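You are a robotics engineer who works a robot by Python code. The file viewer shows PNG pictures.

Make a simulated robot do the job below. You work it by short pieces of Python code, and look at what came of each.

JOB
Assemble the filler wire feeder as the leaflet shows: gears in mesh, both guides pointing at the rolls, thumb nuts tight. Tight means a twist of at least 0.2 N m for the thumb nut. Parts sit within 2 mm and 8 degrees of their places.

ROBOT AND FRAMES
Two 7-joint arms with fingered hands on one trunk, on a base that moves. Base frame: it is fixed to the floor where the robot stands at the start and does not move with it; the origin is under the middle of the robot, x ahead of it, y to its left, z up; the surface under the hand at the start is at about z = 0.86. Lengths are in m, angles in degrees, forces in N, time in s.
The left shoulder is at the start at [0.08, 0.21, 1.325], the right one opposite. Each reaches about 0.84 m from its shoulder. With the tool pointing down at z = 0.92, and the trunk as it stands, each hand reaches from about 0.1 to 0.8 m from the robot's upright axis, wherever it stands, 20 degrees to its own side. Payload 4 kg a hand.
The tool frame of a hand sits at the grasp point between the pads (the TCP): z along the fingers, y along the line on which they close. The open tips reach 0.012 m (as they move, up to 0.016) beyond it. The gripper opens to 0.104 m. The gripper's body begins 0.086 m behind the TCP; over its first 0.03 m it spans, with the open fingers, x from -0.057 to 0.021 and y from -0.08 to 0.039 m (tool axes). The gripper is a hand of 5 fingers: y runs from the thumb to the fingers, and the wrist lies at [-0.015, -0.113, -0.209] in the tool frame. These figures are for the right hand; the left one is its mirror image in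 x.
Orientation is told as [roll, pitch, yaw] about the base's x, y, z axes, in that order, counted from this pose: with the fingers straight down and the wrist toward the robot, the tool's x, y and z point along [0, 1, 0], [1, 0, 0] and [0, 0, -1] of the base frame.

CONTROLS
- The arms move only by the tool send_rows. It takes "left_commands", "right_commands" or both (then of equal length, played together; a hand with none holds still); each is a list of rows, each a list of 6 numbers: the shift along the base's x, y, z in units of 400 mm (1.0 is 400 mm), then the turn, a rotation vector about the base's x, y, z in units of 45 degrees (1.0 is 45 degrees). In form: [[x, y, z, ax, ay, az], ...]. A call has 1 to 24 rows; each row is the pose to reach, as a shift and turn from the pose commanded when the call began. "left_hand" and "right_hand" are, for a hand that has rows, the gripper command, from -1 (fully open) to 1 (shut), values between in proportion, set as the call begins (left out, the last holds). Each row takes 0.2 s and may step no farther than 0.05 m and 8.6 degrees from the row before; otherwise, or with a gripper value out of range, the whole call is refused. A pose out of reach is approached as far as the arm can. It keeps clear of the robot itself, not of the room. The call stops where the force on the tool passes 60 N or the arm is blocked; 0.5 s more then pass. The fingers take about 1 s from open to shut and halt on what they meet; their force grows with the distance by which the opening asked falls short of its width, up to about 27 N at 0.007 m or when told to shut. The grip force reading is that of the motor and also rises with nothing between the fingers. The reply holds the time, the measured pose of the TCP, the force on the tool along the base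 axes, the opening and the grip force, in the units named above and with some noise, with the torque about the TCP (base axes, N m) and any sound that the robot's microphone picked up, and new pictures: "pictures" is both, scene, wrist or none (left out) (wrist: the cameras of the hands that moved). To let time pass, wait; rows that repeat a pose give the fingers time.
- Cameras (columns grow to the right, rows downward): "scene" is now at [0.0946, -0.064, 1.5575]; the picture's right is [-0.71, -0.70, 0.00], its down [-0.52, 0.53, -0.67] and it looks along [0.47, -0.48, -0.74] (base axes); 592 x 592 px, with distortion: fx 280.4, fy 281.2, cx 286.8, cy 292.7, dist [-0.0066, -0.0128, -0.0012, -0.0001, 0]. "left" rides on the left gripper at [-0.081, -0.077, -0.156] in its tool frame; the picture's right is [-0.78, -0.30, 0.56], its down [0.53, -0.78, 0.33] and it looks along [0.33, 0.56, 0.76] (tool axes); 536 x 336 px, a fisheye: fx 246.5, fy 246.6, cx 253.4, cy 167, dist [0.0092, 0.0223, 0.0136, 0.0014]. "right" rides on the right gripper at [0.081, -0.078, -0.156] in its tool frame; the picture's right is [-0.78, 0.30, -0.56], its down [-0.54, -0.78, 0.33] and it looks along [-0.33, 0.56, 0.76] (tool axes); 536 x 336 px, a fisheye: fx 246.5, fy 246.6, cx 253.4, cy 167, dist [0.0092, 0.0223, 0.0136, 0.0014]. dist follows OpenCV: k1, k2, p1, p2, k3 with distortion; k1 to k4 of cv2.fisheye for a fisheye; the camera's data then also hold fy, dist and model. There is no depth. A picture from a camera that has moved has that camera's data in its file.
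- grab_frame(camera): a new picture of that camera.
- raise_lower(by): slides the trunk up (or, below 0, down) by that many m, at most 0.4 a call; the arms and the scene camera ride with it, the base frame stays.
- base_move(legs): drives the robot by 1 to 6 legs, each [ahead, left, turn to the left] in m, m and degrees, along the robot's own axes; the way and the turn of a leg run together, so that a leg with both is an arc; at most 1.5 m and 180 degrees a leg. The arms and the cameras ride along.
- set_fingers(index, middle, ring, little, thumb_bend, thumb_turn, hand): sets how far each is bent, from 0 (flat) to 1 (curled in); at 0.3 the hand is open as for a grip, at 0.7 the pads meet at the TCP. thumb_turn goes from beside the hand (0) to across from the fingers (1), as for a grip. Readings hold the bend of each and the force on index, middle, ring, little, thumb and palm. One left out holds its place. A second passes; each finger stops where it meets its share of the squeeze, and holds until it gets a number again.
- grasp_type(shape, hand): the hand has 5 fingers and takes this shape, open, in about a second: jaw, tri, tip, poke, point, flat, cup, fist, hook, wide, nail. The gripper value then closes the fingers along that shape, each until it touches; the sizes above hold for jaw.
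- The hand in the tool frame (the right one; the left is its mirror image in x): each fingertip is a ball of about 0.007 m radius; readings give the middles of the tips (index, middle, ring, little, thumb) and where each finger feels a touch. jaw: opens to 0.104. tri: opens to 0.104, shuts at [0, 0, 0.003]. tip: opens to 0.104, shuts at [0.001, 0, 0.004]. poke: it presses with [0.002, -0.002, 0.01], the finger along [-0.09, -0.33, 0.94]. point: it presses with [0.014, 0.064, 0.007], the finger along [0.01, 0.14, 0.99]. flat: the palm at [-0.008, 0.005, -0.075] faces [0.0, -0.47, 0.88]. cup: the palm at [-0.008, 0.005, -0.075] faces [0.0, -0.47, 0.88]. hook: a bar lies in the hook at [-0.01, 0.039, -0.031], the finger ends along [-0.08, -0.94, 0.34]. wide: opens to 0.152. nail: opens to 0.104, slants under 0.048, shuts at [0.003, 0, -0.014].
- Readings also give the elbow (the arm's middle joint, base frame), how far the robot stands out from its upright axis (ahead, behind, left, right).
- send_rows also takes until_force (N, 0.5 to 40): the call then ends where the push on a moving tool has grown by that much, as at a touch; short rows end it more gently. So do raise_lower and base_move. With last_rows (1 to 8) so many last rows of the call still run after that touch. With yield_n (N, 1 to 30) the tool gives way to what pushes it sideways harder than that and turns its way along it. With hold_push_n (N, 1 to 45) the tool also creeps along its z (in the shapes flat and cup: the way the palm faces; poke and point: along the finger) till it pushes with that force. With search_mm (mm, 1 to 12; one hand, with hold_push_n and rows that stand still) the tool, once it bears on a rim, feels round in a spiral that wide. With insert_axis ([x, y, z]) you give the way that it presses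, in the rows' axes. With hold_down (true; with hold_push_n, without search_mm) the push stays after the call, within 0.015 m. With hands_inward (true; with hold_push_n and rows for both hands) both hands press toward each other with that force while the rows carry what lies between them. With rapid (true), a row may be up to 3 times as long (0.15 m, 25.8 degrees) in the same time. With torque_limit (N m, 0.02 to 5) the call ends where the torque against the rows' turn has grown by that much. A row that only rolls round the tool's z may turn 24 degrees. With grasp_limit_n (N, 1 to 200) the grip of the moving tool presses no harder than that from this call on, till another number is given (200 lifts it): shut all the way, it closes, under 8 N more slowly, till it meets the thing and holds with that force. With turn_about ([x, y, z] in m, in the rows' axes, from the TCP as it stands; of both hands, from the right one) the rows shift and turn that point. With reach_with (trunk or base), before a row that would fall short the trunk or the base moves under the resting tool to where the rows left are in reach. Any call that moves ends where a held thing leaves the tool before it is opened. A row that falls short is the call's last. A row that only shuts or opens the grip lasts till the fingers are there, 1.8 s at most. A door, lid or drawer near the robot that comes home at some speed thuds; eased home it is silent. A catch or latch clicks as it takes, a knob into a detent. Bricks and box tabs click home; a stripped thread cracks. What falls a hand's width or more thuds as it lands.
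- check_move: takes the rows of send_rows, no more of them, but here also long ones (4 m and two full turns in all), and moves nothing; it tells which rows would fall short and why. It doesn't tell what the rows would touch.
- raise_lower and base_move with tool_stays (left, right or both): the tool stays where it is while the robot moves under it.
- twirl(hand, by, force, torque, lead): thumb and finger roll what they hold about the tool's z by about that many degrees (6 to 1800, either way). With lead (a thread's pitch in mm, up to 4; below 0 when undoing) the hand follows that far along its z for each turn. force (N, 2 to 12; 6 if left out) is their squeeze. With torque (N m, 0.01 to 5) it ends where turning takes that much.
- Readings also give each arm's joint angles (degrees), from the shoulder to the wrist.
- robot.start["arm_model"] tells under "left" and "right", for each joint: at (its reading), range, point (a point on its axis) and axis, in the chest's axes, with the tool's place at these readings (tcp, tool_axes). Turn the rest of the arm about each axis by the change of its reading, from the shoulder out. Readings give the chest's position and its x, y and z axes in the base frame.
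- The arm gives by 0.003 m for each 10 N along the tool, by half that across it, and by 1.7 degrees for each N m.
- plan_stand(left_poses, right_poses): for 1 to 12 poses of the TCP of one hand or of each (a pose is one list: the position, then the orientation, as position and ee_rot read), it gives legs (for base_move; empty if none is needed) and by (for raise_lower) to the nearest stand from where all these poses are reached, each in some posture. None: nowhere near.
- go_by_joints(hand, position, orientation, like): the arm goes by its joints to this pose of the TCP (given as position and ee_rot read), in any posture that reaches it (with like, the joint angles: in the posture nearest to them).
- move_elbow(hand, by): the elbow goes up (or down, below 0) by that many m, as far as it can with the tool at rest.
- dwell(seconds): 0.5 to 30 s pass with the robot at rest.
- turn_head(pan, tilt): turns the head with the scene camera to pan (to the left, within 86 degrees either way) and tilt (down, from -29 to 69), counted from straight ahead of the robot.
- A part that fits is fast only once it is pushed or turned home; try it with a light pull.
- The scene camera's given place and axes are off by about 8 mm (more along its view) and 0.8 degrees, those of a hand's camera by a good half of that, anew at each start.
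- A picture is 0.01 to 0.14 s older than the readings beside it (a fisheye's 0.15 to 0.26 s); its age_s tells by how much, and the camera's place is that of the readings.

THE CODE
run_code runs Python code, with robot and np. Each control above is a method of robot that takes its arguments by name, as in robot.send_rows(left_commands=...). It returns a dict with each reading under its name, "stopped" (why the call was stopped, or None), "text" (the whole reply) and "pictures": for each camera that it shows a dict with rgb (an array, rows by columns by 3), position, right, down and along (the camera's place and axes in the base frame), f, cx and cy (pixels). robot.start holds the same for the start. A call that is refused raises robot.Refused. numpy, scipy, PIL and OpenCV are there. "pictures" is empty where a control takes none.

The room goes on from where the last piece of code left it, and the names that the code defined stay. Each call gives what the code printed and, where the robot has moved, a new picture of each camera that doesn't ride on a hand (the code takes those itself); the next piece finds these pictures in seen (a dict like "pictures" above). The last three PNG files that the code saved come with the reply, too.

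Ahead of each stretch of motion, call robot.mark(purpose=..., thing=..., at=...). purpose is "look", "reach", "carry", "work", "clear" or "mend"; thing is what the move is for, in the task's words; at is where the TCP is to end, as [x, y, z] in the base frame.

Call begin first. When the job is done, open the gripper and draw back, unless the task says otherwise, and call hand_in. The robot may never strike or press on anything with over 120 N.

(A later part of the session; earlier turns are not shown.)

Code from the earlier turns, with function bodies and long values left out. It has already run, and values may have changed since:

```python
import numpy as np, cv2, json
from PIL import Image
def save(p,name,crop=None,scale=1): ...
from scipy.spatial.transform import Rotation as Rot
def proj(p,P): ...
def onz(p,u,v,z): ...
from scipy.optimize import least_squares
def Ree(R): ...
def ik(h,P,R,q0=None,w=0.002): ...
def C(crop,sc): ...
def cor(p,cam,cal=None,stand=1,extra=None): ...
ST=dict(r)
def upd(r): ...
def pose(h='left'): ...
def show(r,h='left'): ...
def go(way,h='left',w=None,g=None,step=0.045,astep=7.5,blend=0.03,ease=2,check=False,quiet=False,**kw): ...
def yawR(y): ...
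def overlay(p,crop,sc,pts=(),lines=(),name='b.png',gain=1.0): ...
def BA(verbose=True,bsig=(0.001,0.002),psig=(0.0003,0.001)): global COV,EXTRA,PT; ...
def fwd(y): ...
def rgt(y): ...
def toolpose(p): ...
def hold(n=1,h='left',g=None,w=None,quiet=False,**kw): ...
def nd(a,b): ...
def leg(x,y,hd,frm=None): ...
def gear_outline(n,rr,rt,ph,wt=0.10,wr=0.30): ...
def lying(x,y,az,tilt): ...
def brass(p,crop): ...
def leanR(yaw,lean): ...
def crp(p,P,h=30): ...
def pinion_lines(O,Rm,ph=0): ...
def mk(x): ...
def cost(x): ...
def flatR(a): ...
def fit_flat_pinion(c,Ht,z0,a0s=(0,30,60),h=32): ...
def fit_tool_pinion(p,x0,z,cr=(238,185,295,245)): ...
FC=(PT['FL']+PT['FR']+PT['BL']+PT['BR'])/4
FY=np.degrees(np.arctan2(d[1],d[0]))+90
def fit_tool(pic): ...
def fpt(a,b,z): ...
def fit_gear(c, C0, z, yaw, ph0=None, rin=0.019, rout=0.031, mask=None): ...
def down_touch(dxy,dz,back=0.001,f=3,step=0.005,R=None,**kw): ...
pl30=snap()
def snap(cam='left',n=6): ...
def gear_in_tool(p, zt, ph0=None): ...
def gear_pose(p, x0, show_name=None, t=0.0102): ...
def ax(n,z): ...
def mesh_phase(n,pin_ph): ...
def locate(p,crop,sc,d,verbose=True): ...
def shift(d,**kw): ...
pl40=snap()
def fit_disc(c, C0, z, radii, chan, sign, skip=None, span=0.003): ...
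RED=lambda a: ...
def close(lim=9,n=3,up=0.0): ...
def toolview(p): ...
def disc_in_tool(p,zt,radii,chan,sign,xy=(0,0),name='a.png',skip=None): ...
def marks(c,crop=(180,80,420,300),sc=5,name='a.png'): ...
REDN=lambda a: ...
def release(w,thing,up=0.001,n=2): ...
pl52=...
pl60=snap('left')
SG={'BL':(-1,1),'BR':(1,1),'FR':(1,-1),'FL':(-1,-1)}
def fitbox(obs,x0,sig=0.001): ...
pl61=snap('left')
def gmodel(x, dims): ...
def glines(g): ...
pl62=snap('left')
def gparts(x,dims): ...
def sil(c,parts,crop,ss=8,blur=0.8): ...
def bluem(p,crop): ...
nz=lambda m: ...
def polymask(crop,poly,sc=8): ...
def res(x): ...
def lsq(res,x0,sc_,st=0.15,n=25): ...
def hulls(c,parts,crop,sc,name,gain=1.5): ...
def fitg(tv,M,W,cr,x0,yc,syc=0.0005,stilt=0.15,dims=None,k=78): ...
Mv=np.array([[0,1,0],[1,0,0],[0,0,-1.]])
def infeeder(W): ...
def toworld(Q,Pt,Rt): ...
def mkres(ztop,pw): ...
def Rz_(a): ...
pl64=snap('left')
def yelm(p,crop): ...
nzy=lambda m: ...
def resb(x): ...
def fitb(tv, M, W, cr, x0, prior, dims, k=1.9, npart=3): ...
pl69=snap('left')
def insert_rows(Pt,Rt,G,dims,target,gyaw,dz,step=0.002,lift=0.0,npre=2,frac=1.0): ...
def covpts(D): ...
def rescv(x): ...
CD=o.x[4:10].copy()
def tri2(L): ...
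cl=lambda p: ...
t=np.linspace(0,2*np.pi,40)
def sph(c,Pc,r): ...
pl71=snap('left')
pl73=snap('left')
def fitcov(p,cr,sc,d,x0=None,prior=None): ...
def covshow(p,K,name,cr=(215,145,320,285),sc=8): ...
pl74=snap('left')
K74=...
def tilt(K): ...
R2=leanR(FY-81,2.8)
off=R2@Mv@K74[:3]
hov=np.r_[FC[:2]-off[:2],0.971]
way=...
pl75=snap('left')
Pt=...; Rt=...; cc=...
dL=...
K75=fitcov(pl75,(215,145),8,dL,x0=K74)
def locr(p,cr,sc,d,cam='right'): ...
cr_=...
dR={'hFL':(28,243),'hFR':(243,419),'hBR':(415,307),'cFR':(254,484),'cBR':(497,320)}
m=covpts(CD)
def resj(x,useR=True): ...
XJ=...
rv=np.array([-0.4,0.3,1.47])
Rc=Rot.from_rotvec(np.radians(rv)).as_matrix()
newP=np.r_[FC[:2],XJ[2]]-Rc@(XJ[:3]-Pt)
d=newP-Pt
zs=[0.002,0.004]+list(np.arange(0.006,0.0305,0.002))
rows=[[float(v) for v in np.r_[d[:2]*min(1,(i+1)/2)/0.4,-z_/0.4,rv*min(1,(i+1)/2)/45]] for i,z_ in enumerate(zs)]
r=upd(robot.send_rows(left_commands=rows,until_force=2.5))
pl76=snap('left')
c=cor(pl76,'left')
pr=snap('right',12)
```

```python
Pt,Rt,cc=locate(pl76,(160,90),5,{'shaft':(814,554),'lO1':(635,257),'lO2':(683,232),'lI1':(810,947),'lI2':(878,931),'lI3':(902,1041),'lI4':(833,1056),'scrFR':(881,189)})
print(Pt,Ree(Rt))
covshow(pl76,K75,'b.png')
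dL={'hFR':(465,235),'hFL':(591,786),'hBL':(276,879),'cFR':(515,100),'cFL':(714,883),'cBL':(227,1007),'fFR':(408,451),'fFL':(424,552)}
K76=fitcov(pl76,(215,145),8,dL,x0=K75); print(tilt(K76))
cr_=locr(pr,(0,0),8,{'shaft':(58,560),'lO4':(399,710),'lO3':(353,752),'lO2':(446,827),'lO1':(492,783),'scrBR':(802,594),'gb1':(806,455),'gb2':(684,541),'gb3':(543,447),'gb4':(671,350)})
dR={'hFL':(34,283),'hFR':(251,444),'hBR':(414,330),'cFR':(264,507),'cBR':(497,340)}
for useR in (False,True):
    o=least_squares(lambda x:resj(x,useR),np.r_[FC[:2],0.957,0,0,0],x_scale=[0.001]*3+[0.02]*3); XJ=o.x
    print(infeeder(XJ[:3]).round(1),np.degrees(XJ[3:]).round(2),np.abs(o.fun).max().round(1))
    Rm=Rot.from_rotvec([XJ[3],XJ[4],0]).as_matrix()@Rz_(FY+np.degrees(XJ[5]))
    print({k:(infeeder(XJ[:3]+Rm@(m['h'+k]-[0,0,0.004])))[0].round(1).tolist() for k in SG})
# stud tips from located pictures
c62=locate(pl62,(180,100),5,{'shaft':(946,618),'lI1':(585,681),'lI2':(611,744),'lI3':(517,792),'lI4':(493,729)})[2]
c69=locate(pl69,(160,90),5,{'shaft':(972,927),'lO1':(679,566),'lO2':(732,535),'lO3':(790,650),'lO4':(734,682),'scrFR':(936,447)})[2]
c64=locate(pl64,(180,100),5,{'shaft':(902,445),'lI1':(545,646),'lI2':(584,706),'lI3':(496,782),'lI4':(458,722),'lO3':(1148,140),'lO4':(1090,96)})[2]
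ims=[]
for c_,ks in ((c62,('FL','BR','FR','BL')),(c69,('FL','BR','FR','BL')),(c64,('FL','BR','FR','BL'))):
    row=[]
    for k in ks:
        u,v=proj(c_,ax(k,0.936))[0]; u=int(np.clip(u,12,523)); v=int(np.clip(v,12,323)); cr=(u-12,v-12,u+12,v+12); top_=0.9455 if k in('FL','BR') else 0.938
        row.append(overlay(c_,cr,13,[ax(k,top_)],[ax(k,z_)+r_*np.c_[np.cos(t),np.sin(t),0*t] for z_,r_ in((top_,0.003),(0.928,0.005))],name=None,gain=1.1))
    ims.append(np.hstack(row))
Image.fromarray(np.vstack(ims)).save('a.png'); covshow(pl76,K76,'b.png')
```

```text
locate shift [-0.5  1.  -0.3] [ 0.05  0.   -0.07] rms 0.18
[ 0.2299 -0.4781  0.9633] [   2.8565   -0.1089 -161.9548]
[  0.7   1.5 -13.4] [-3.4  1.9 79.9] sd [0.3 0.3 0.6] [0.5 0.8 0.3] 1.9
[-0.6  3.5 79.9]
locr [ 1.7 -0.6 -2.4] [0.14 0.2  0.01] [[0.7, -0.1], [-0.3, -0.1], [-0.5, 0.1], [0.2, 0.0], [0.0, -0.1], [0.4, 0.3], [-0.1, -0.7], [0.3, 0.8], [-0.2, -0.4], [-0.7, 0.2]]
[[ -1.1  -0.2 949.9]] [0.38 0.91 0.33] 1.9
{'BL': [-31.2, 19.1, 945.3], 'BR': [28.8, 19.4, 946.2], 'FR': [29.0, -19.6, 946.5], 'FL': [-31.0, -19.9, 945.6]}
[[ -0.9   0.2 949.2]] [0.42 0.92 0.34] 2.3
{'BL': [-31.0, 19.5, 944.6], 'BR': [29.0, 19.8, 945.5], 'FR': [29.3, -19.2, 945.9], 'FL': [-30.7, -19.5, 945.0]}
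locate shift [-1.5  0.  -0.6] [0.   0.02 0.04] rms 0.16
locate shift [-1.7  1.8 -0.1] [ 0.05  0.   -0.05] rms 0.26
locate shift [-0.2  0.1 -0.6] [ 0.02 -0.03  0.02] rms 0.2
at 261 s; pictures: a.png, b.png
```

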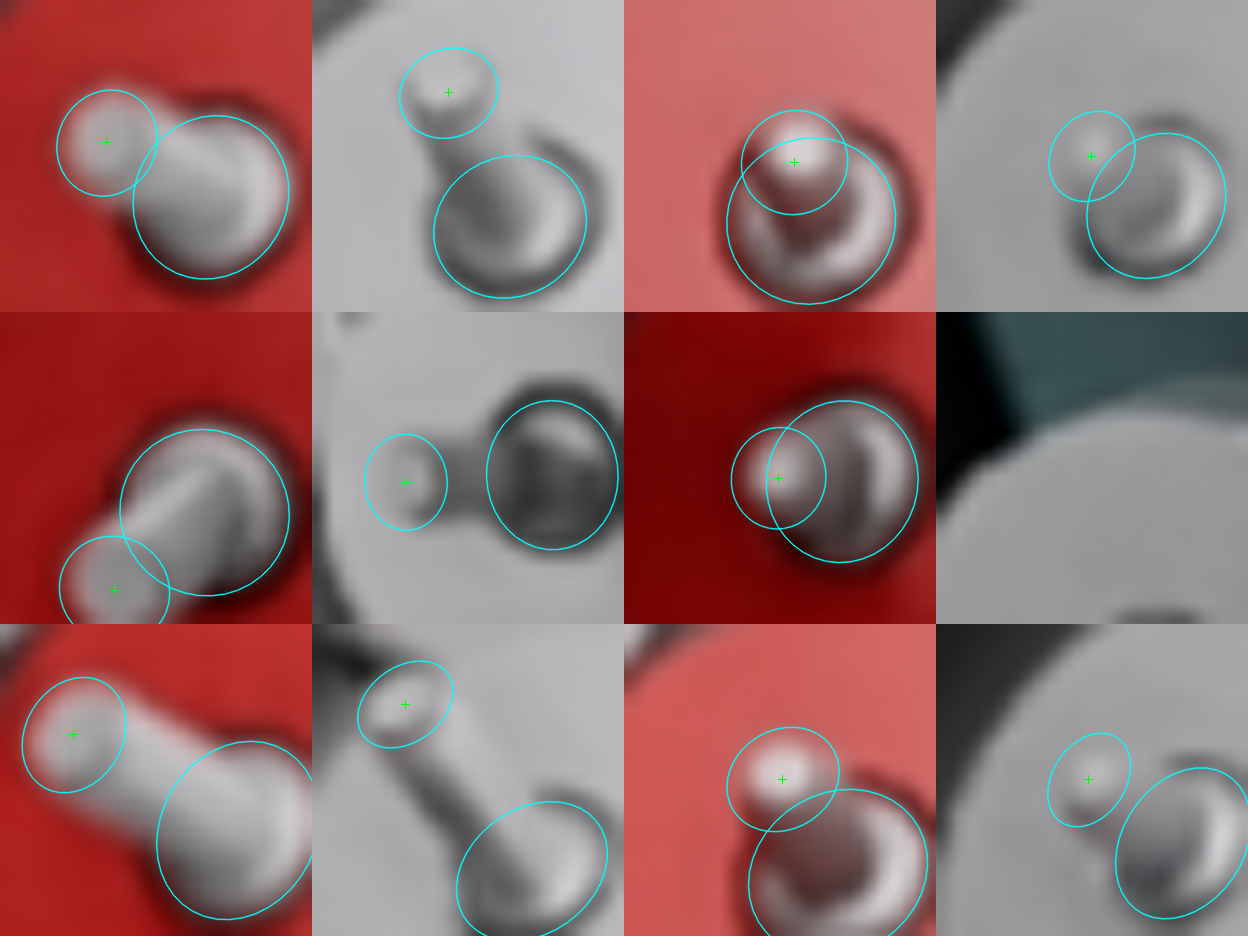

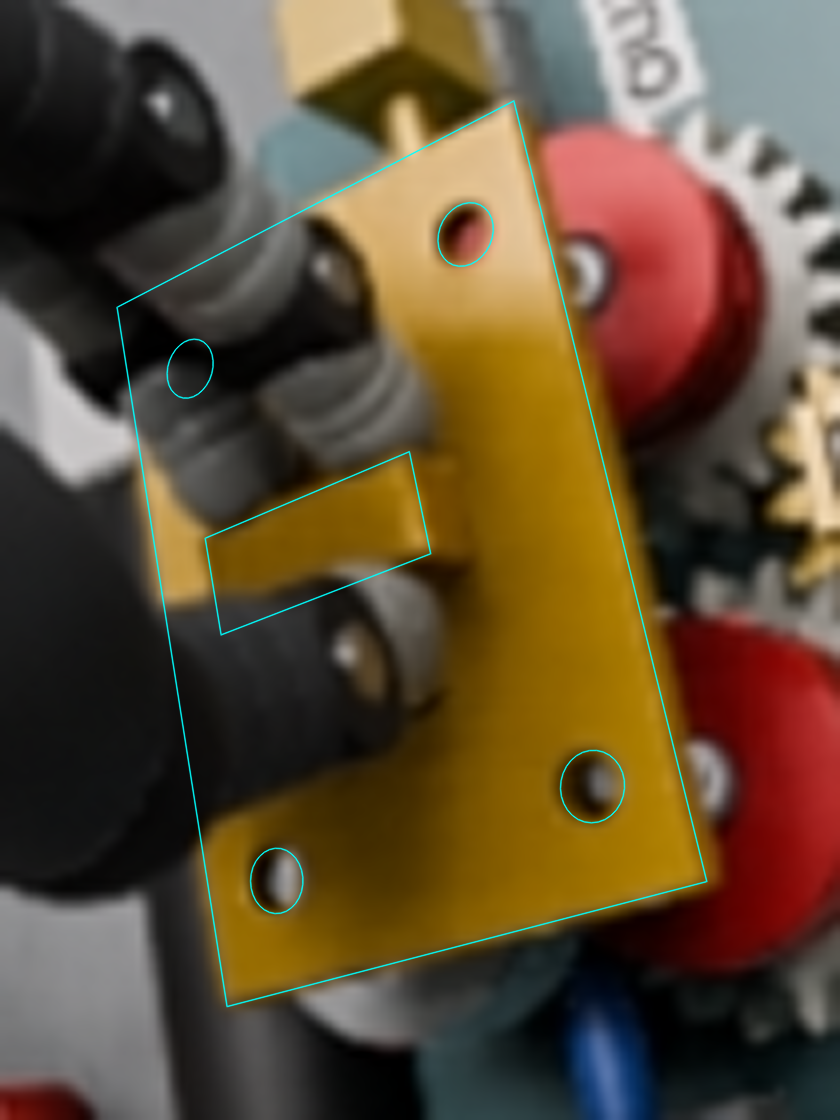

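```python
d=0.00105*rgt(FY); rv=np.array([0,0,-0.3])
zs=[-0.0004,-0.0004]+list(np.arange(0.001,0.0225,0.0015))
rows=[[float(v) for v in np.r_[d[:2]/0.4,-z_/0.4,rv/45]] for i,z_ in enumerate(zs)]
r=upd(robot.send_rows(left_commands=rows,until_force=3)); show(r); print(r['left_fingertips'])
pl77=snap('left'); c=cor(pl77,'left'); marks(c,(160,90,400,330),5,name='a.png'); covshow(pl77,K76,'b.png')
pr=snap('right',12); save(pr,'c.png',(0,0,120,130),8)
```

```text
t 264.1 stop stopped in row 15 (left hand): the force on the tool changed by as much as was asked; the commanded pose now lies on the row's line, as far along as the tool got pos [0.2284, -0.4784, 0.9479] rot [2.9, -0.1, -161.8] F [-0.6, 2.1, 0.6] T [0.02, -0.01, 0.0] w 0.0056 gf 7.9 ff [4.9, 3.4, 0.0, 0.0, 8.0, 0.1] elbow [0.475, -0.2006, 1.0429]
  >> ['left_touch: [[-0.0089, 0.0051, 0.0041], [0.0087, 0.0083, 0.0038], -, -, [-0.0008, -0.0061, 0.0037]]', "left joints allow a turn about the tool's z of: [80.0, -180.0]", "stopped in row 15 (left hand): the force on the tool changed by as much as was asked; the commanded pose now lies on the row's line, as far along as the tool got"]
[[-0.0083, 0.0104, 0.0033], [0.0087, 0.0133, 0.0039], [0.0248, -0.0039, -0.065], [0.0371, -0.0051, -0.0709], [0.0001, -0.0107, 0.0036]]
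{'shaft': [783, 534], 'FL': [613, 755], 'FR': [558, 407], 'BL': [433, 815], 'BR': [360, 486], 'IN': [660, 1042], 'OUT': [509, 296], 'lIN': [830, 1006], 'lOUT': [643, 263], 'lO1': [604, 226], 'lO2': [654, 199], 'lO3': [686, 301], 'lO4': [632, 328], 'lI1': [782, 956], 'lI2': [853, 939], 'lI3': [879, 1056], 'lI4': [807, 1072], 'gb1': [248, 409], 'gb2': [360, 346], 'gb4': [264, 567], 'scrBR': [363, 418], 'scrFR': [863, 154]}
at 264 s; pictures: scene, a.png, b.png, c.png
```

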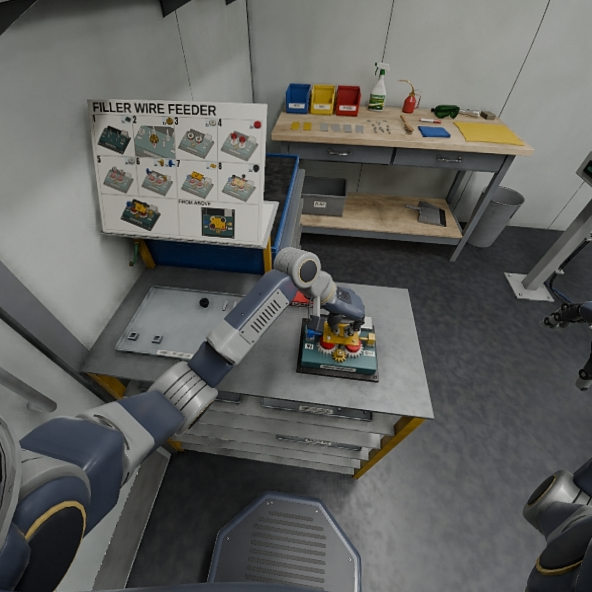

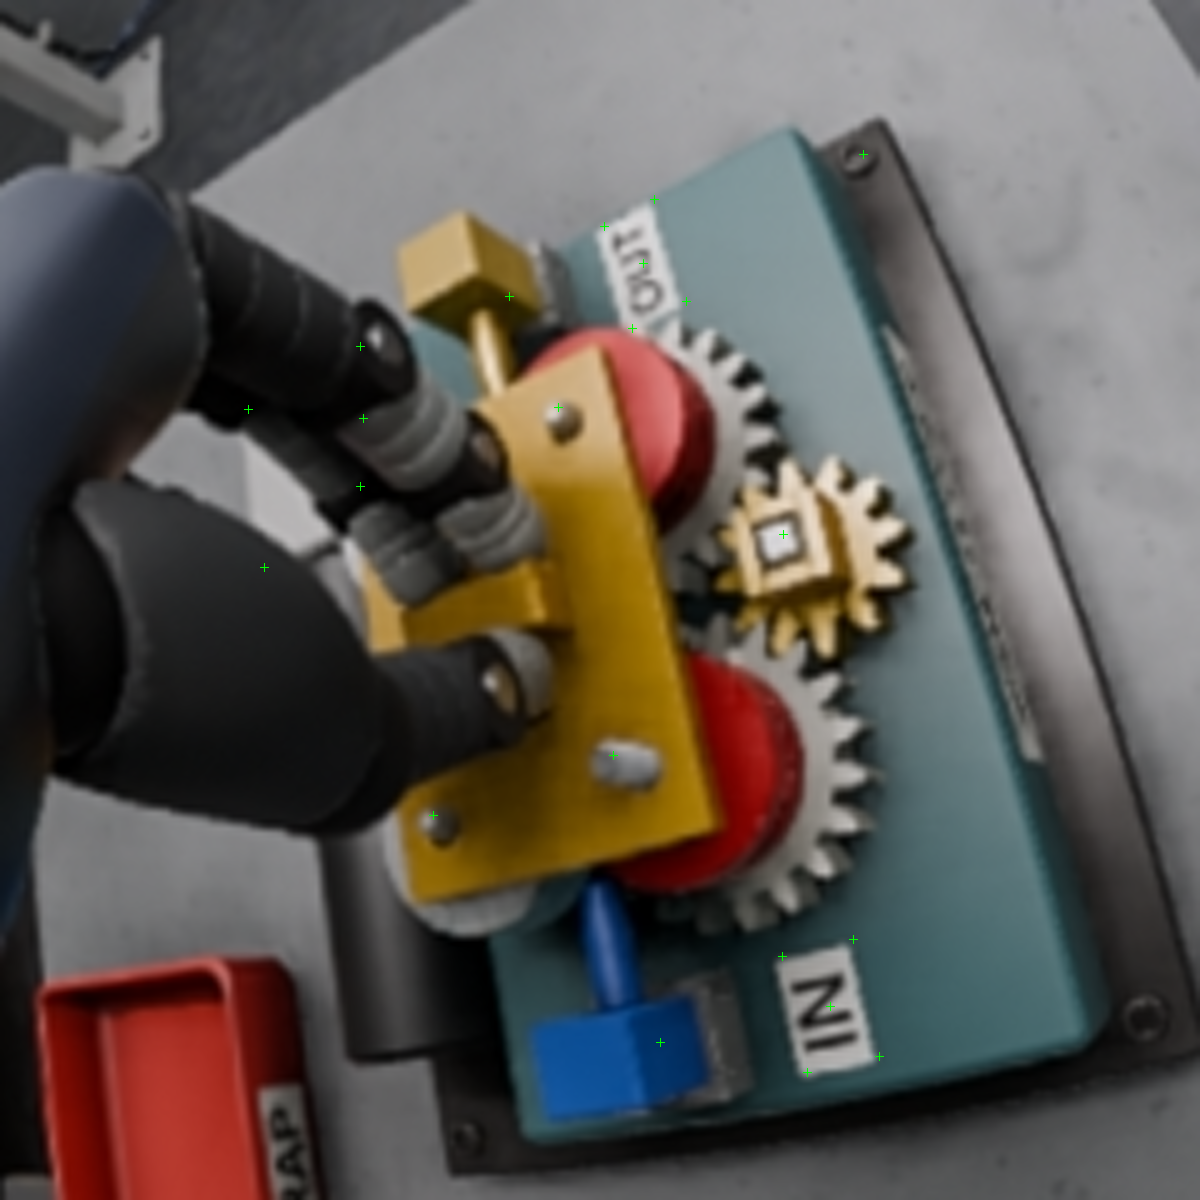

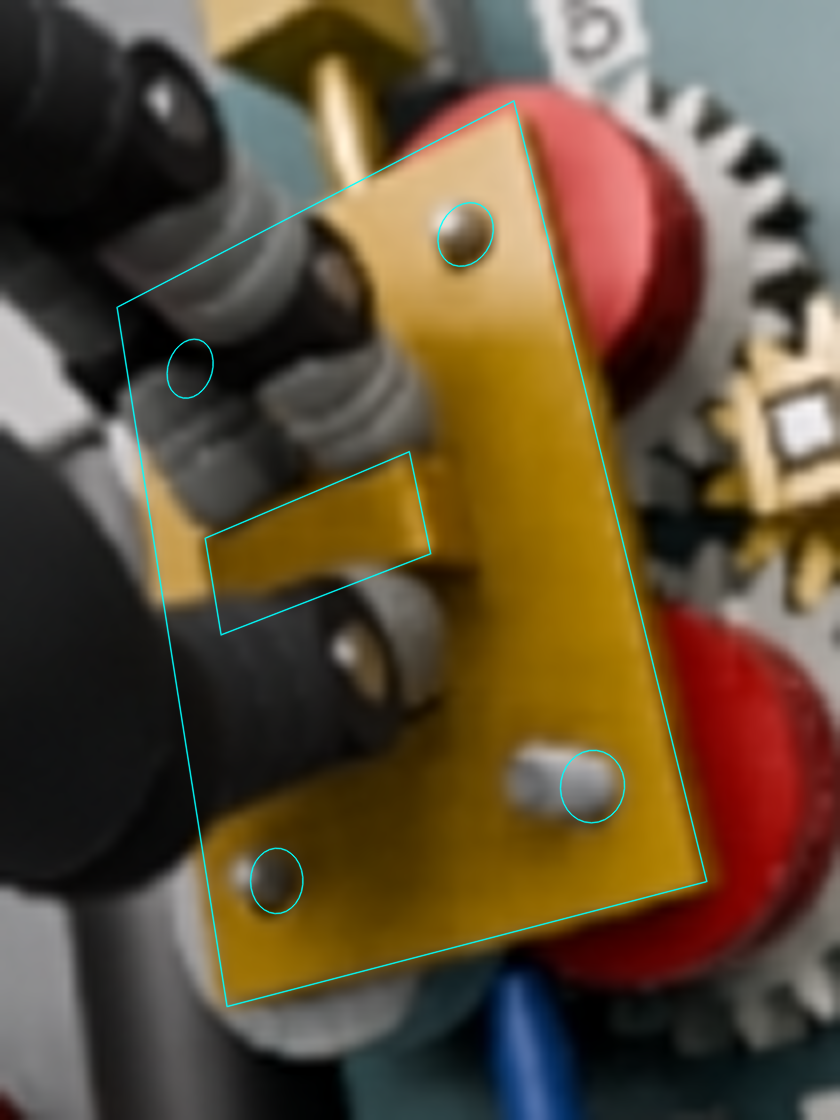

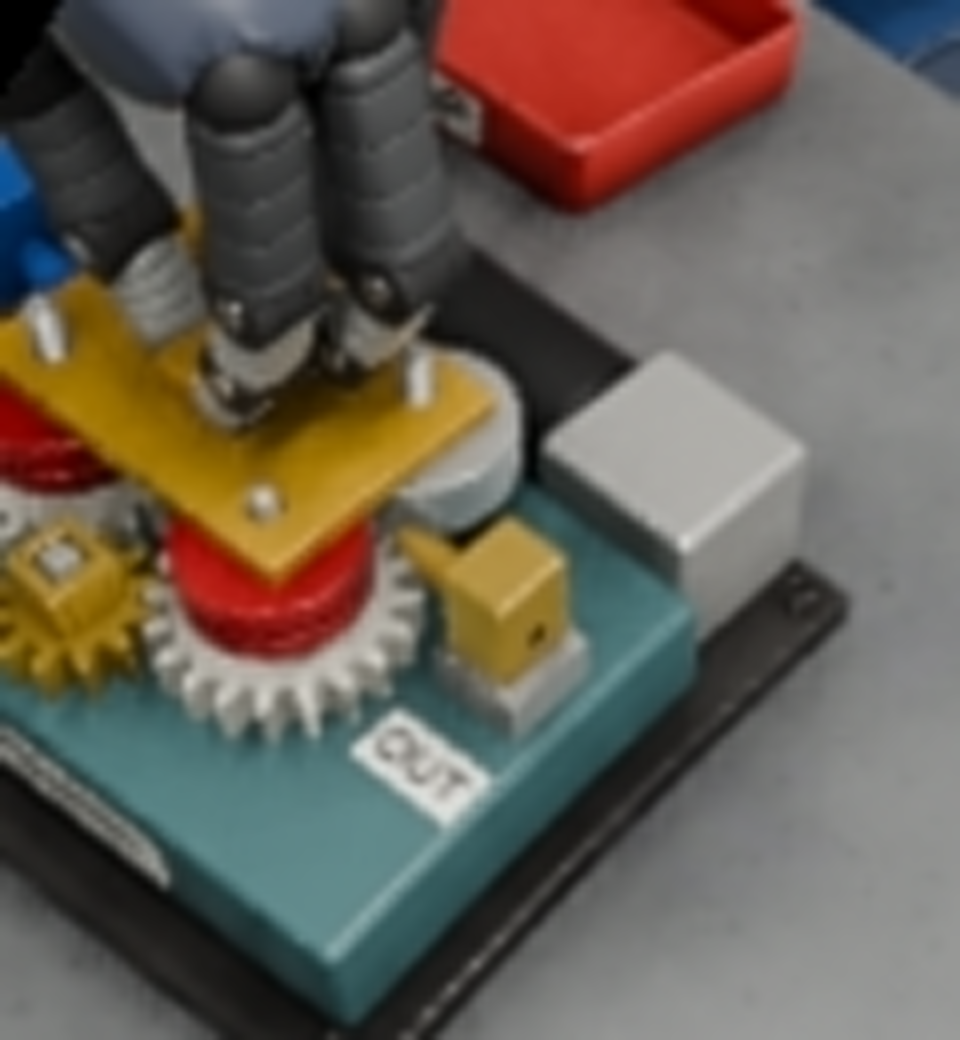

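```python
ims=[]
for k in ('nutA','nutB'):
    row=[]
    for p in ((pl40,pl52,pl60,pl61) if k=='nutA' else (pl71,pl30,pl60,pl61)):
        c=cor(p,'left'); u,v=proj(c,PT[k]-[0,0,0.008])[0]; u=int(u); v=int(np.clip(v,28,300)); cr=(u-28,v-28,u+28,v+28); print(k,cr,np.round(c['position'],3))
        im=np.clip(255*(np.asarray(p['rgb'],float)/255*1.6)**0.6,0,255); q=dict(c); q['rgb']=im
        row.append(overlay(q,cr,6,[PT[k]],[PT[k]+[0,0,z_]+r_*np.c_[np.cos(t),np.sin(t),0*t] for z_,r_ in((0,0.013),(-0.011,0.013),(-0.0214,0.007))],name=None))
        
    ims.append(np.hstack(row))
Image.fromarray(np.vstack(ims)).save('a.png')
ims=[]
for k in ('nutA','nutB'):
    row=[]
    for p in ((pl40,pl52,pl60,pl61) if k=='nutA' else (pl71,pl30,pl60,pl61)):
        c=cor(p,'left'); u,v=proj(c,PT[k]-[0,0,0.008])[0]; u=int(u); v=int(np.clip(v,28,300)); cr=(u-28,v-28,u+28,v+28)
        im=np.clip(255*(np.asarray(p['rgb'],float)/255*1.6)**0.6,0,255); q=dict(c); q['rgb']=im
        row.append(overlay(q,cr,6,name=None))
    ims.append(np.hstack(row))
Image.fromarray(np.vstack(ims)).save('b.png')
```

```text
nutA (339, 171, 395, 227) [ 0.589 -0.489  1.06 ]
nutA (416, 116, 472, 172) [ 0.674 -0.446  1.061]
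nutA (271, 50, 327, 106) [ 0.606 -0.304  1.084]
nutA (258, 36, 314, 92) [ 0.602 -0.307  1.051]
nutB (291, 135, 347, 191) [ 0.586 -0.394  1.064]
nutB (265, 101, 321, 157) [ 0.578 -0.337  1.064]
nutB (383, 28, 439, 84) [ 0.606 -0.304  1.084]
nutB (381, 8, 437, 64) [ 0.602 -0.307  1.051]
at 264 s; pictures: a.png, b.png
```

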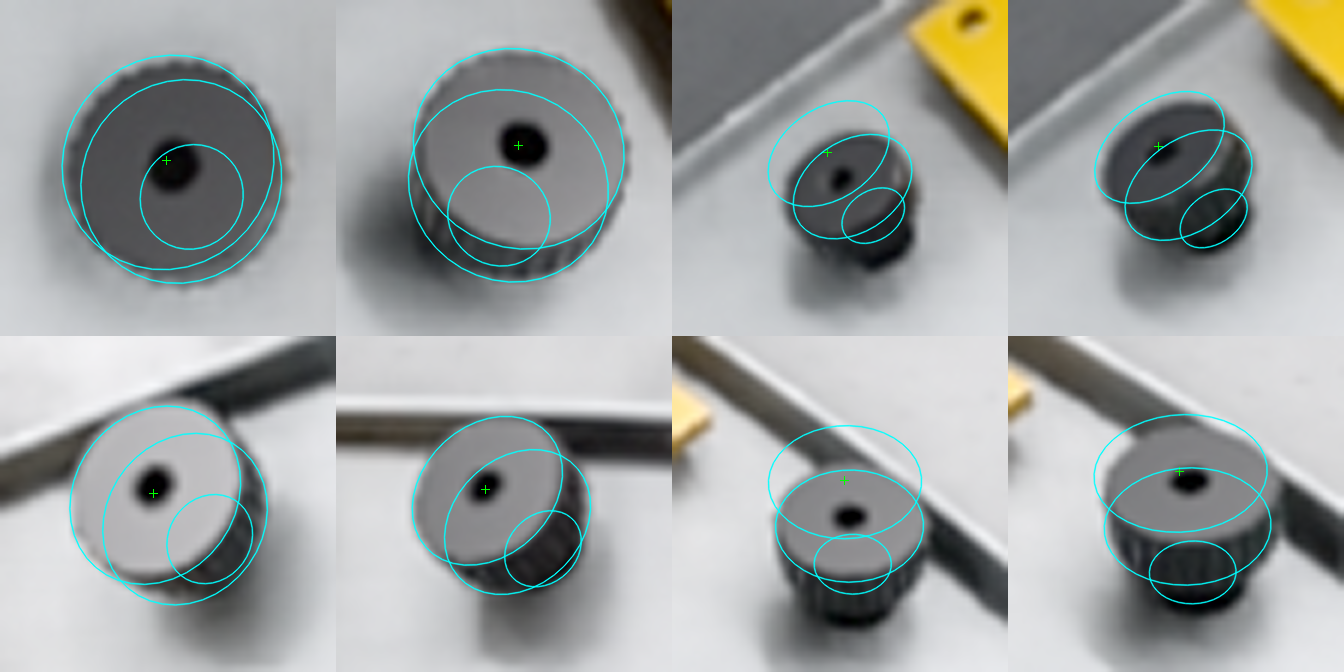

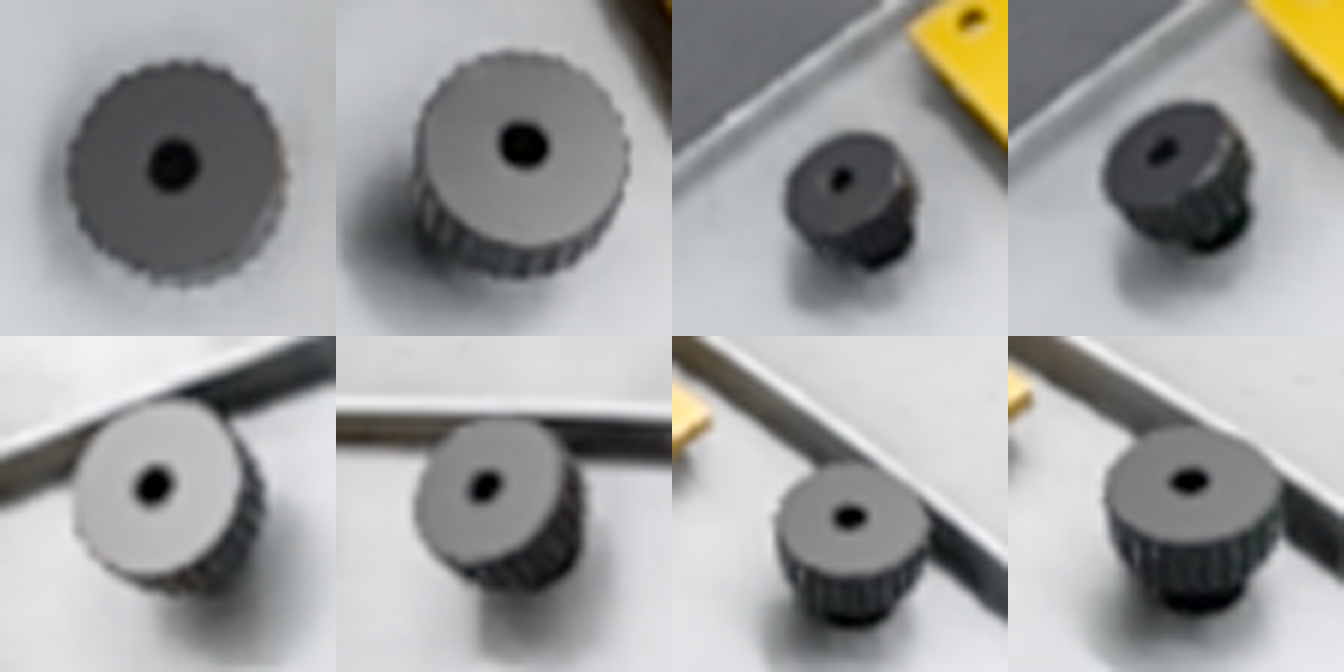

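```python
r=release(0.016,'cover',up=0.0005); print(r['left_finger forces'])
P,R=pose()
hov=np.r_[PT['nutB'][:2],0.908]
way=[(np.r_[P[:2],0.99],None),(np.r_[hov[:2]-[0.02,0],0.975],yawR(FY+20)),(hov,yawR(FY+25))]
go(way,check=True,step=0.04,astep=8)
q=ST['left_joint angles']
for k in ('BR','FL'):
    out=[]
    for sg in (1,-1):
        q0=q
        for a in range(-80,sg*200,sg*10):
            q0,e=ik('left',ax(k,0.96),yawR(FY+a),q0)
            if e>0.5: break
        out.append(a-sg*10)
    print(k,out)
```

```text
t 265.6 stop None pos [0.2294, -0.4803, 0.9463] rot [2.9, -0.2, -161.7] F [0.0, 0.5, -0.7] T [0.02, -0.01, 0.01] w 0.016 gf 0.0 ff [0.0, 0.0, 0.0, 0.1, 0.1, 0.0] elbow [0.475, -0.2053, 1.0436]
  >> ["left joints allow a turn about the tool's z of: [80.0, -180.0]"]
[0.0, 0.0, 0.0, 0.1, 0.1, 0.0]
17 every row is in reach
left fingertips at the last pose, as now bent (base frame): [[0.51, -0.483, 0.905], [0.525, -0.474, 0.905], [0.527, -0.447, 0.966], [0.536, -0.438, 0.972], [0.501, -0.452, 0.906]]
BR [-90, -70]
FL [-90, -70]
at 266 s; pictures: scene
```

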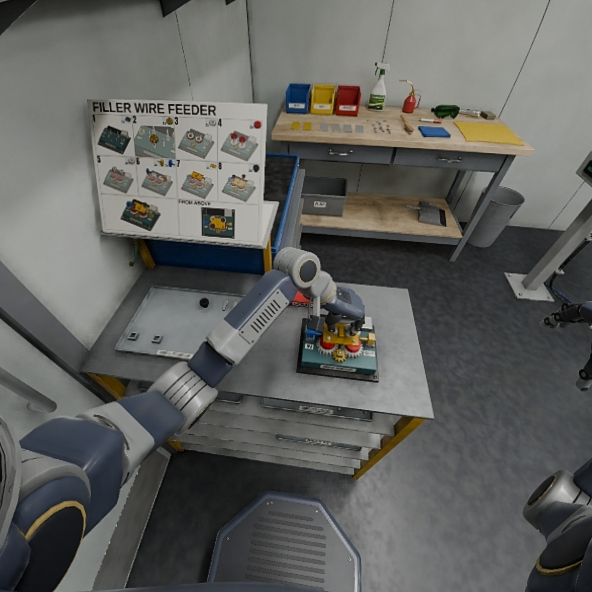

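```python
def chk(poses):
    P0,R0=pose(); rows=[]; prev=np.zeros(3)
    for P_,R_ in poses:
        rv=Rot.from_matrix(R_@R0.T).as_rotvec(); n=np.linalg.norm(rv)
        if n>1e-6:
            alt=rv/n*(n-2*np.pi)
            if np.linalg.norm(alt-prev)<np.linalg.norm(rv-prev): rv=alt
        prev=rv; rows.append([float(v) for v in np.r_[(P_-P0)/0.4,np.degrees(rv)/45]])
    return robot.check_move(left_commands=rows)['text']
for k in ('BR','FL'):
    print(k,chk([(ax(k,0.965),yawR(FY+a)) for a in (-40,0,15,25,35,45,55,65)])[:600])
    print(k,chk([(ax(k,0.965),yawR(FY+a)) for a in (-90,-100,-110,-120,-130,-140)])[:600])
r=go([(P+[0,0,0.028],None)],step=0.02,ease=0,quiet=True)
P,R=pose()
way=[(np.r_[P[:2]+[0.03,0],0.99],None),(np.r_[hov[:2]-[0.02,0],0.975],yawR(FY+20)),(hov,yawR(FY+25))]
robot.mark(purpose='reach',thing='first thumb nut',at=[float(hov[0]),float(hov[1]),0.885])
r=go(way,step=0.04,astep=8,w=0.042)
s=snap('scene'); save(s,'s.png',(280,290,400,400),7)
pl78=snap('left'); c=cor(pl78,'left'); print(toolpose(pl78)[0],r['left_fingertips'])
q=dict(c); q['rgb']=np.clip(255*(np.asarray(pl78['rgb'],float)/255*1.4)**0.65,0,255)
cr=crp(c,PT['nutB'],45); print(cr); overlay(q,cr,9,[PT['nutB']],[PT['nutB']+[0,0,z_]+r_*np.c_[np.cos(t),np.sin(t),0*t] for z_,r_ in((0,0.0125),)],name='a.png')
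pr=snap('right',12); save(pr,'c.png',(0,0,120,130),8)
```

```text
BR every row is in reach
left fingertips at the last pose, as now bent (base frame): [[0.213, -0.516, 0.962], [0.219, -0.499, 0.962], [0.203, -0.478, 1.023], [0.204, -0.465, 1.029], [0.186, -0.498, 0.963]]
BR left hand would fall short: row 6 (row 6: joint 4 at its end (1 is at the shoulder); short by 0.001 m and 5.0 degrees; the last pose is in reach with the trunk moved by -0.1 m; with reach_with the robot looks for a place from which the rows are in reach)
left fingertips at the last pose, as now bent (base frame): [[0.197, -0.487, 0.962], [0.185, -0.5, 0.962], [0.19, -0.526, 1.023], [0.184, -0.537, 1.029], [0.214, -0.515, 0.963]]
FL every row is in reach
left fingertips at the last pose, as now bent (base frame): [[0.268, -0.47, 0.962], [0.273, -0.453, 0.962], [0.258, -0.431, 1.023], [0.258, -0.419, 1.029], [0.24, -0.452, 0.963]]
FL every row is in reach
left fingertips at the last pose, as now bent (base frame): [[0.251, -0.44, 0.962], [0.239, -0.453, 0.962], [0.244, -0.479, 1.023], [0.238, -0.49, 1.029], [0.269, -0.468, 0.963]]
t 270.4 stop None pos [0.51, -0.4658, 0.9073] rot [0.0, 0.0, -57.9] F [-0.5, 0.4, -0.4] T [0.01, 0.01, -0.02] w 0.0405 gf 0.1 ff [0.0, 0.0, 0.1, 0.1, 0.1, 0.0] elbow [0.4813, -0.0896, 0.9866]
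  >> ["left joints allow a turn about the tool's z of: [200.0, -150.0]"]
[ 0.5101 -0.4654  0.9069] [[-0.0091, 0.0282, 0.0043], [0.0075, 0.0292, 0.0039], [0.0247, -0.0069, -0.0546], [0.0369, -0.009, -0.063], [0.0001, -0.029, 0.0026]]
(223, 169, 313, 259)
at 270 s; pictures: scene, s.png, a.png, c.png
```

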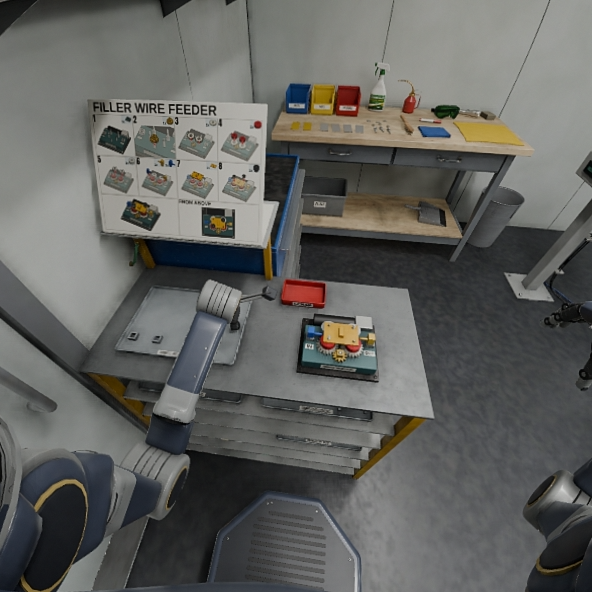

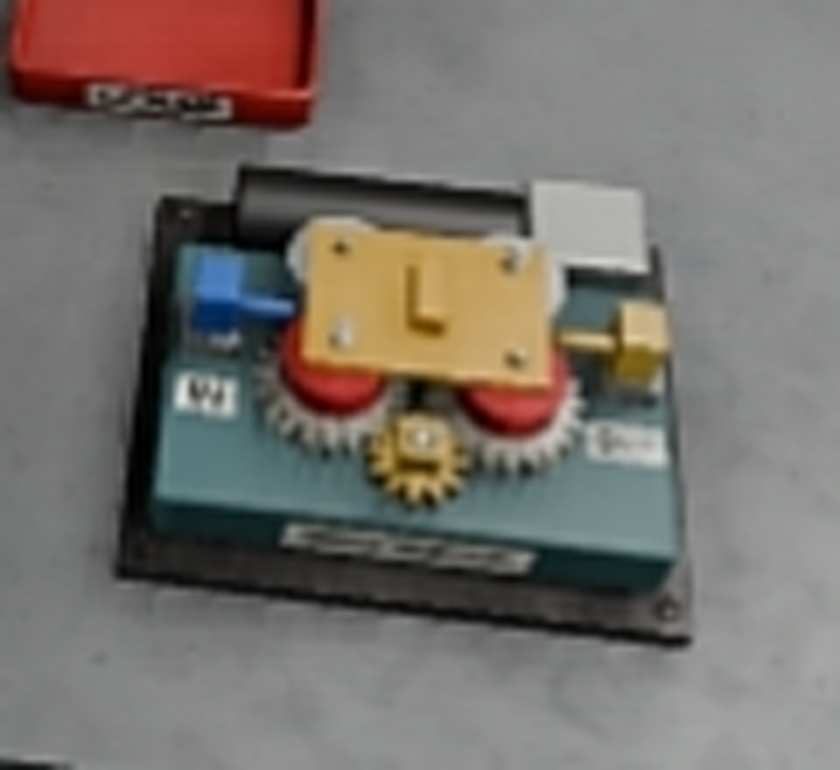

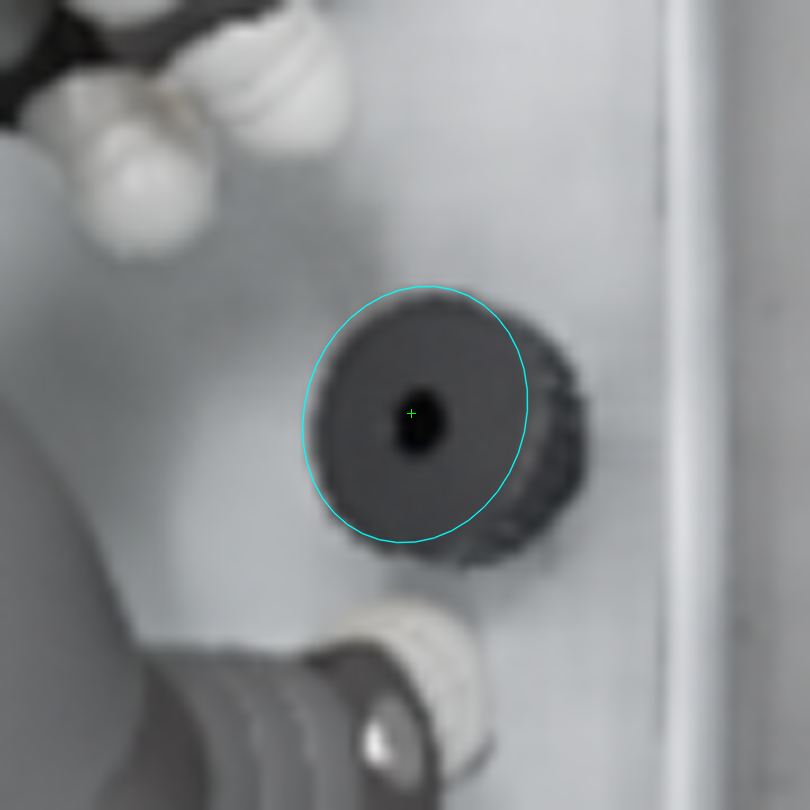

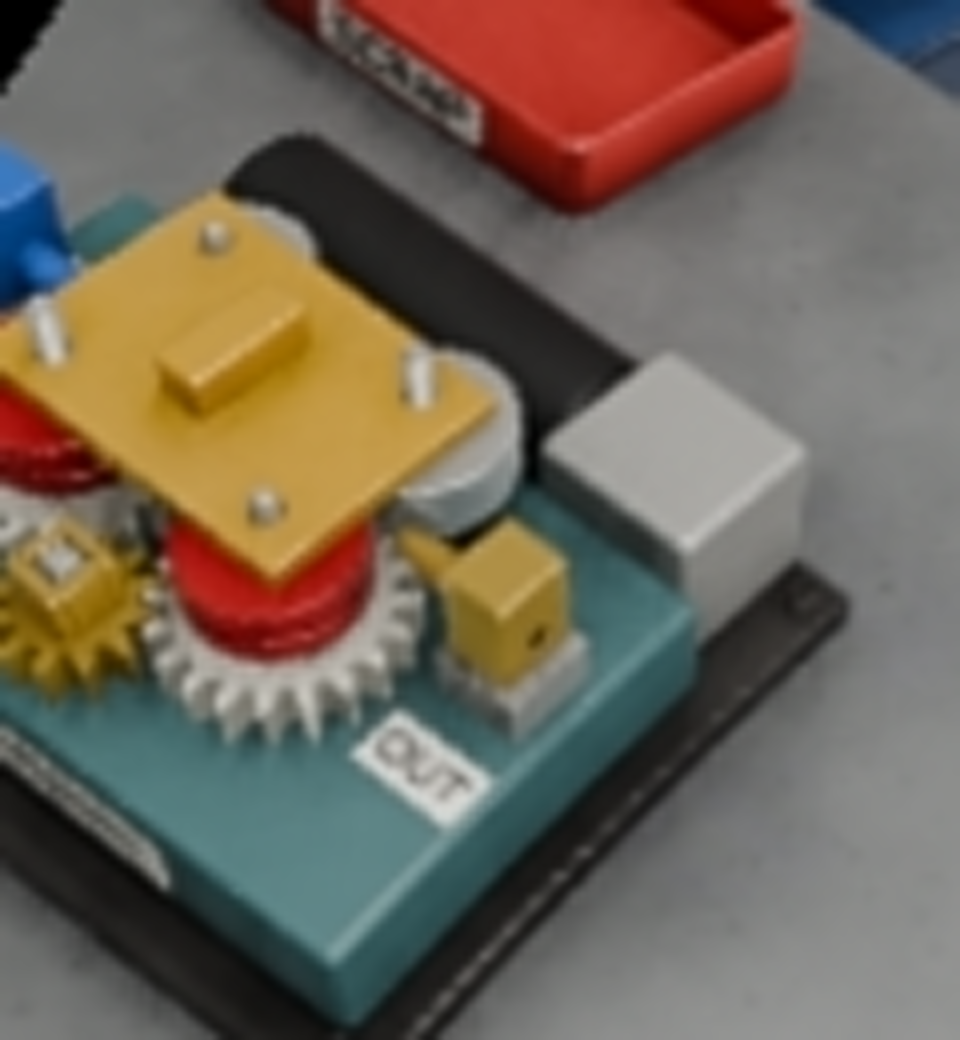

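```python
L=[(pl78,C((223,169),9)(420,423)),(pl71,C((291,135),6)(153,150)),(pl30,C((265,101),6)(149,150)),(pl61,C((381,8),6)(182,145)),(pl73,C((140,90),5)(962,261)),(pl74,None)]
L=[l for l in L if l[1] is not None]
def resn(x): return np.concatenate([np.r_[(proj(cor(p,'left',extra=np.r_[x[3+3*i:6+3*i],0,0,0]),x[:3])[0]-uv)/0.3,x[3+3*i:6+3*i]/0.001] for i,(p,uv) in enumerate(L)])
o=least_squares(resn,np.r_[PT['nutB'],np.zeros(3*len(L))],x_scale=0.001); print(o.x[:3].round(4),(o.x[3:].reshape(-1,3)*1000).round(1),np.sqrt(np.diag(np.linalg.inv(o.jac.T@o.jac)))[:3])
NB=o.x[:3].copy(); Pt=toolpose(pl78)[0]+o.x[3:6]; print('rel',NB-Pt)
yw=FY+25
d=(NB-Pt)[:2]+0.0005*fwd(yw)[:2]; dz=Pt[2]-(NB[2]-0.0018)
r=down_touch(d,dz,back=0,f=3,step=0.006,R=yawR(yw))
r=close(lim=9,n=5)
pl79=snap('left'); tv79=toolview(pl79)
def gam(p,c): q=dict(c); q['rgb']=np.clip(255*(np.asarray(p['rgb'],float)/255*1.4)**0.65,0,255); return q
crN=(222,175,300,250)
overlay(gam(pl79,tv79),crN,12,[np.array([0,0,0.0018])],[np.array([0,0,0.0018+z_])+r_*np.c_[np.cos(t),np.sin(t),0*t] for z_,r_ in((0,0.0125),(-0.011,0.0125),(-0.0214,0.007))],name='a.png')
```

```text
[ 0.509  -0.4664  0.8846] [[-0.1 -0.4 -0. ]
 [ 0.7  0.4 -0.5]
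 [ 0.   0.8 -0.6]
 [ 0.4 -0.8  0.6]
 [-1.1  0.   0.5]] [0.0006 0.0007 0.001 ]
rel [-0.001  -0.0006 -0.0223]
t 271.8 stop None pos [0.508, -0.4657, 0.8843] rot [0.1, 0.0, -57.4] F [-0.3, -0.5, -0.8] T [-0.01, -0.01, 0.02] w 0.0405 gf 0.1 ff [0.0, 0.0, 0.0, 0.0, 0.1, 0.1] elbow [0.4801, -0.0801, 0.9864]
  >> ["left joints allow a turn about the tool's z of: [200.0, -140.0]"]
t 273.7 stop None pos [0.5081, -0.4657, 0.8843] rot [0.1, 0.0, -57.4] F [0.6, -0.1, 0.6] T [-0.04, 0.03, 0.0] w 0.0168 gf 8.5 ff [4.8, 3.6, 0.0, 0.1, 8.2, 0.1] elbow [0.4801, -0.0801, 0.9864]
  >> ['left_mean force: [0.05, 0.14, 0.18]', 'left_touch: [[-0.0062, 0.0103, 0.0038], [0.0068, 0.0094, 0.0038], -, -, [0.0014, -0.0132, 0.0028]]', 'right_mean force: [-0.24, 0.02, 0.04]', "left joints allow a turn about the tool's z of: [200.0, -140.0]"]
[[-0.0075, 0.0141, 0.004], [0.0094, 0.0146, 0.0037], [0.0247, -0.0071, -0.0616], [0.0361, -0.0078, -0.0684], [0.0003, -0.0189, 0.0033]]
at 274 s; pictures: scene, a.png
```

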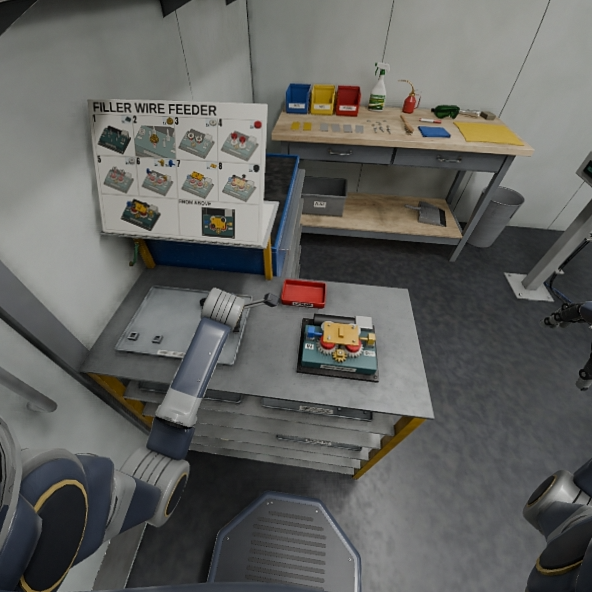

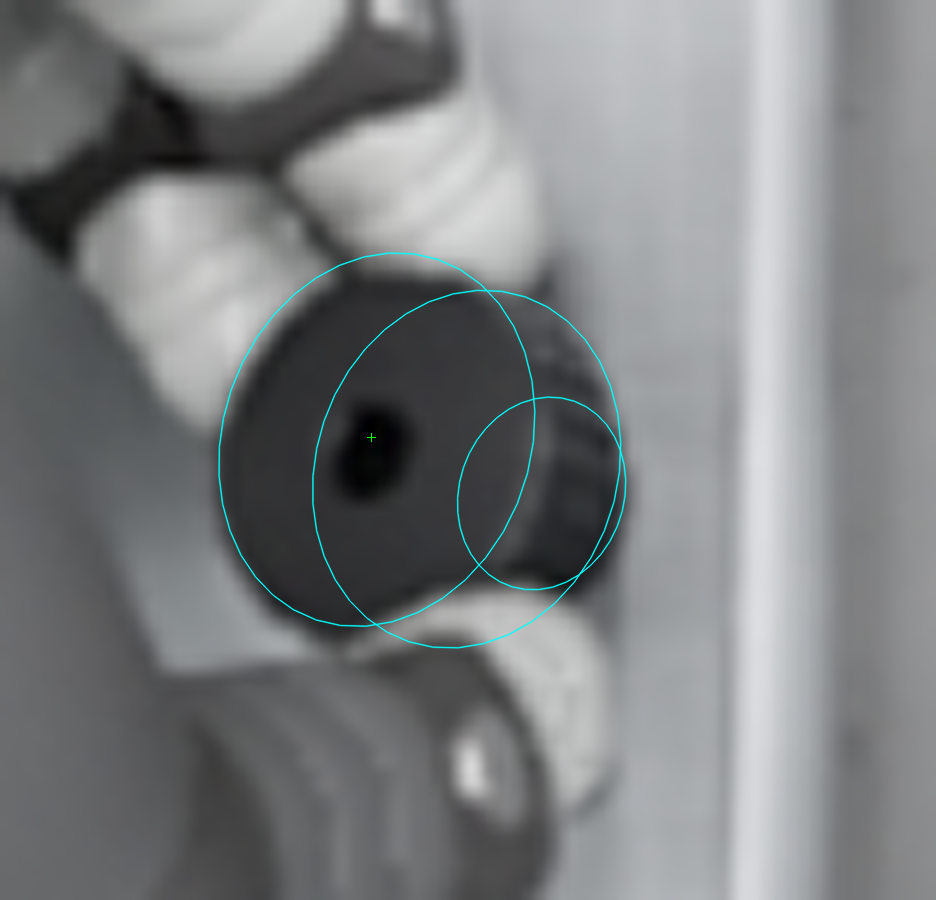

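```python
P,R=pose()
hole=C(crN[:2],12)(372,452); nc=onz(tv79,*hole,0.0005); print(nc)
yw=FY+40; R2=yawR(yw); off=R2@Mv@nc
hov=np.r_[ax('BR',0)[:2]-off[:2],0.973]
robot.mark(purpose='carry',thing='first thumb nut',at=[float(hov[0]),float(hov[1]),0.965])
way=[(np.r_[P[:2],0.935],None),(np.array([0.40,-0.48,0.992]),None),(np.r_[hov[:2]+[0.006,0],0.992],R2),(hov,None)]
r=go(way,step=0.033,blend=0.03); print(r['left_fingertips'])
pl80=snap('left'); c=cor(pl80,'left'); marks(c,(160,90,400,330),5,name='a.png'); tv80=toolview(pl80)
overlay(gam(pl80,tv80),crN,12,[nc],[nc+[0,0,z_]+r_*np.c_[np.cos(t),np.sin(t),0*t] for z_,r_ in((0,0.0125),(-0.011,0.0125),(-0.0204,0.007))],name='b.png')
pr=snap('right',12); save(pr,'c.png',(0,0,120,130),8)
```

```text
[-0.0003  0.001   0.0005]
t 276.9 stop None pos [0.2023, -0.5073, 0.9733] rot [-0.1, -0.2, -42.2] F [-0.3, 0.2, -0.5] T [0.0, -0.04, -0.01] w 0.0174 gf 8.6 ff [5.0, 3.7, 0.1, 0.1, 8.5, 0.1] elbow [0.3404, -0.2252, 1.0908]
  >> ['left_touch: [[-0.0061, 0.0101, 0.0039], [0.0071, 0.0108, 0.0035], -, -, [0.0027, -0.0124, 0.0035]]', "left joints allow a turn about the tool's z of: [170.0, -40.0]"]
[[-0.0088, 0.0136, 0.0034], [0.0094, 0.0146, 0.0037], [0.0249, -0.0054, -0.0647], [0.0366, -0.0047, -0.0709], [0.002, -0.0186, 0.0028]]
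{'shaft': [405, 936], 'FL': [261, 767], 'FR': [510, 862], 'BL': [331, 595], 'BR': [550, 650], 'IN': [251, 654], 'OUT': [810, 829], 'lIN': [255, 759], 'lOUT': [792, 959], 'lO1': [866, 947], 'lO2': [848, 1011], 'lO3': [722, 971], 'lO4': [741, 909], 'lI1': [290, 746], 'lI2': [275, 795], 'lI3': [223, 771], 'lI4': [235, 724], 'gb1': [949, 428], 'gb2': [911, 619], 'gb4': [754, 409], 'scrBR': [1023, 507], 'scrFR': [845, 1181]}
at 277 s; pictures: scene, a.png, b.png, c.png
```

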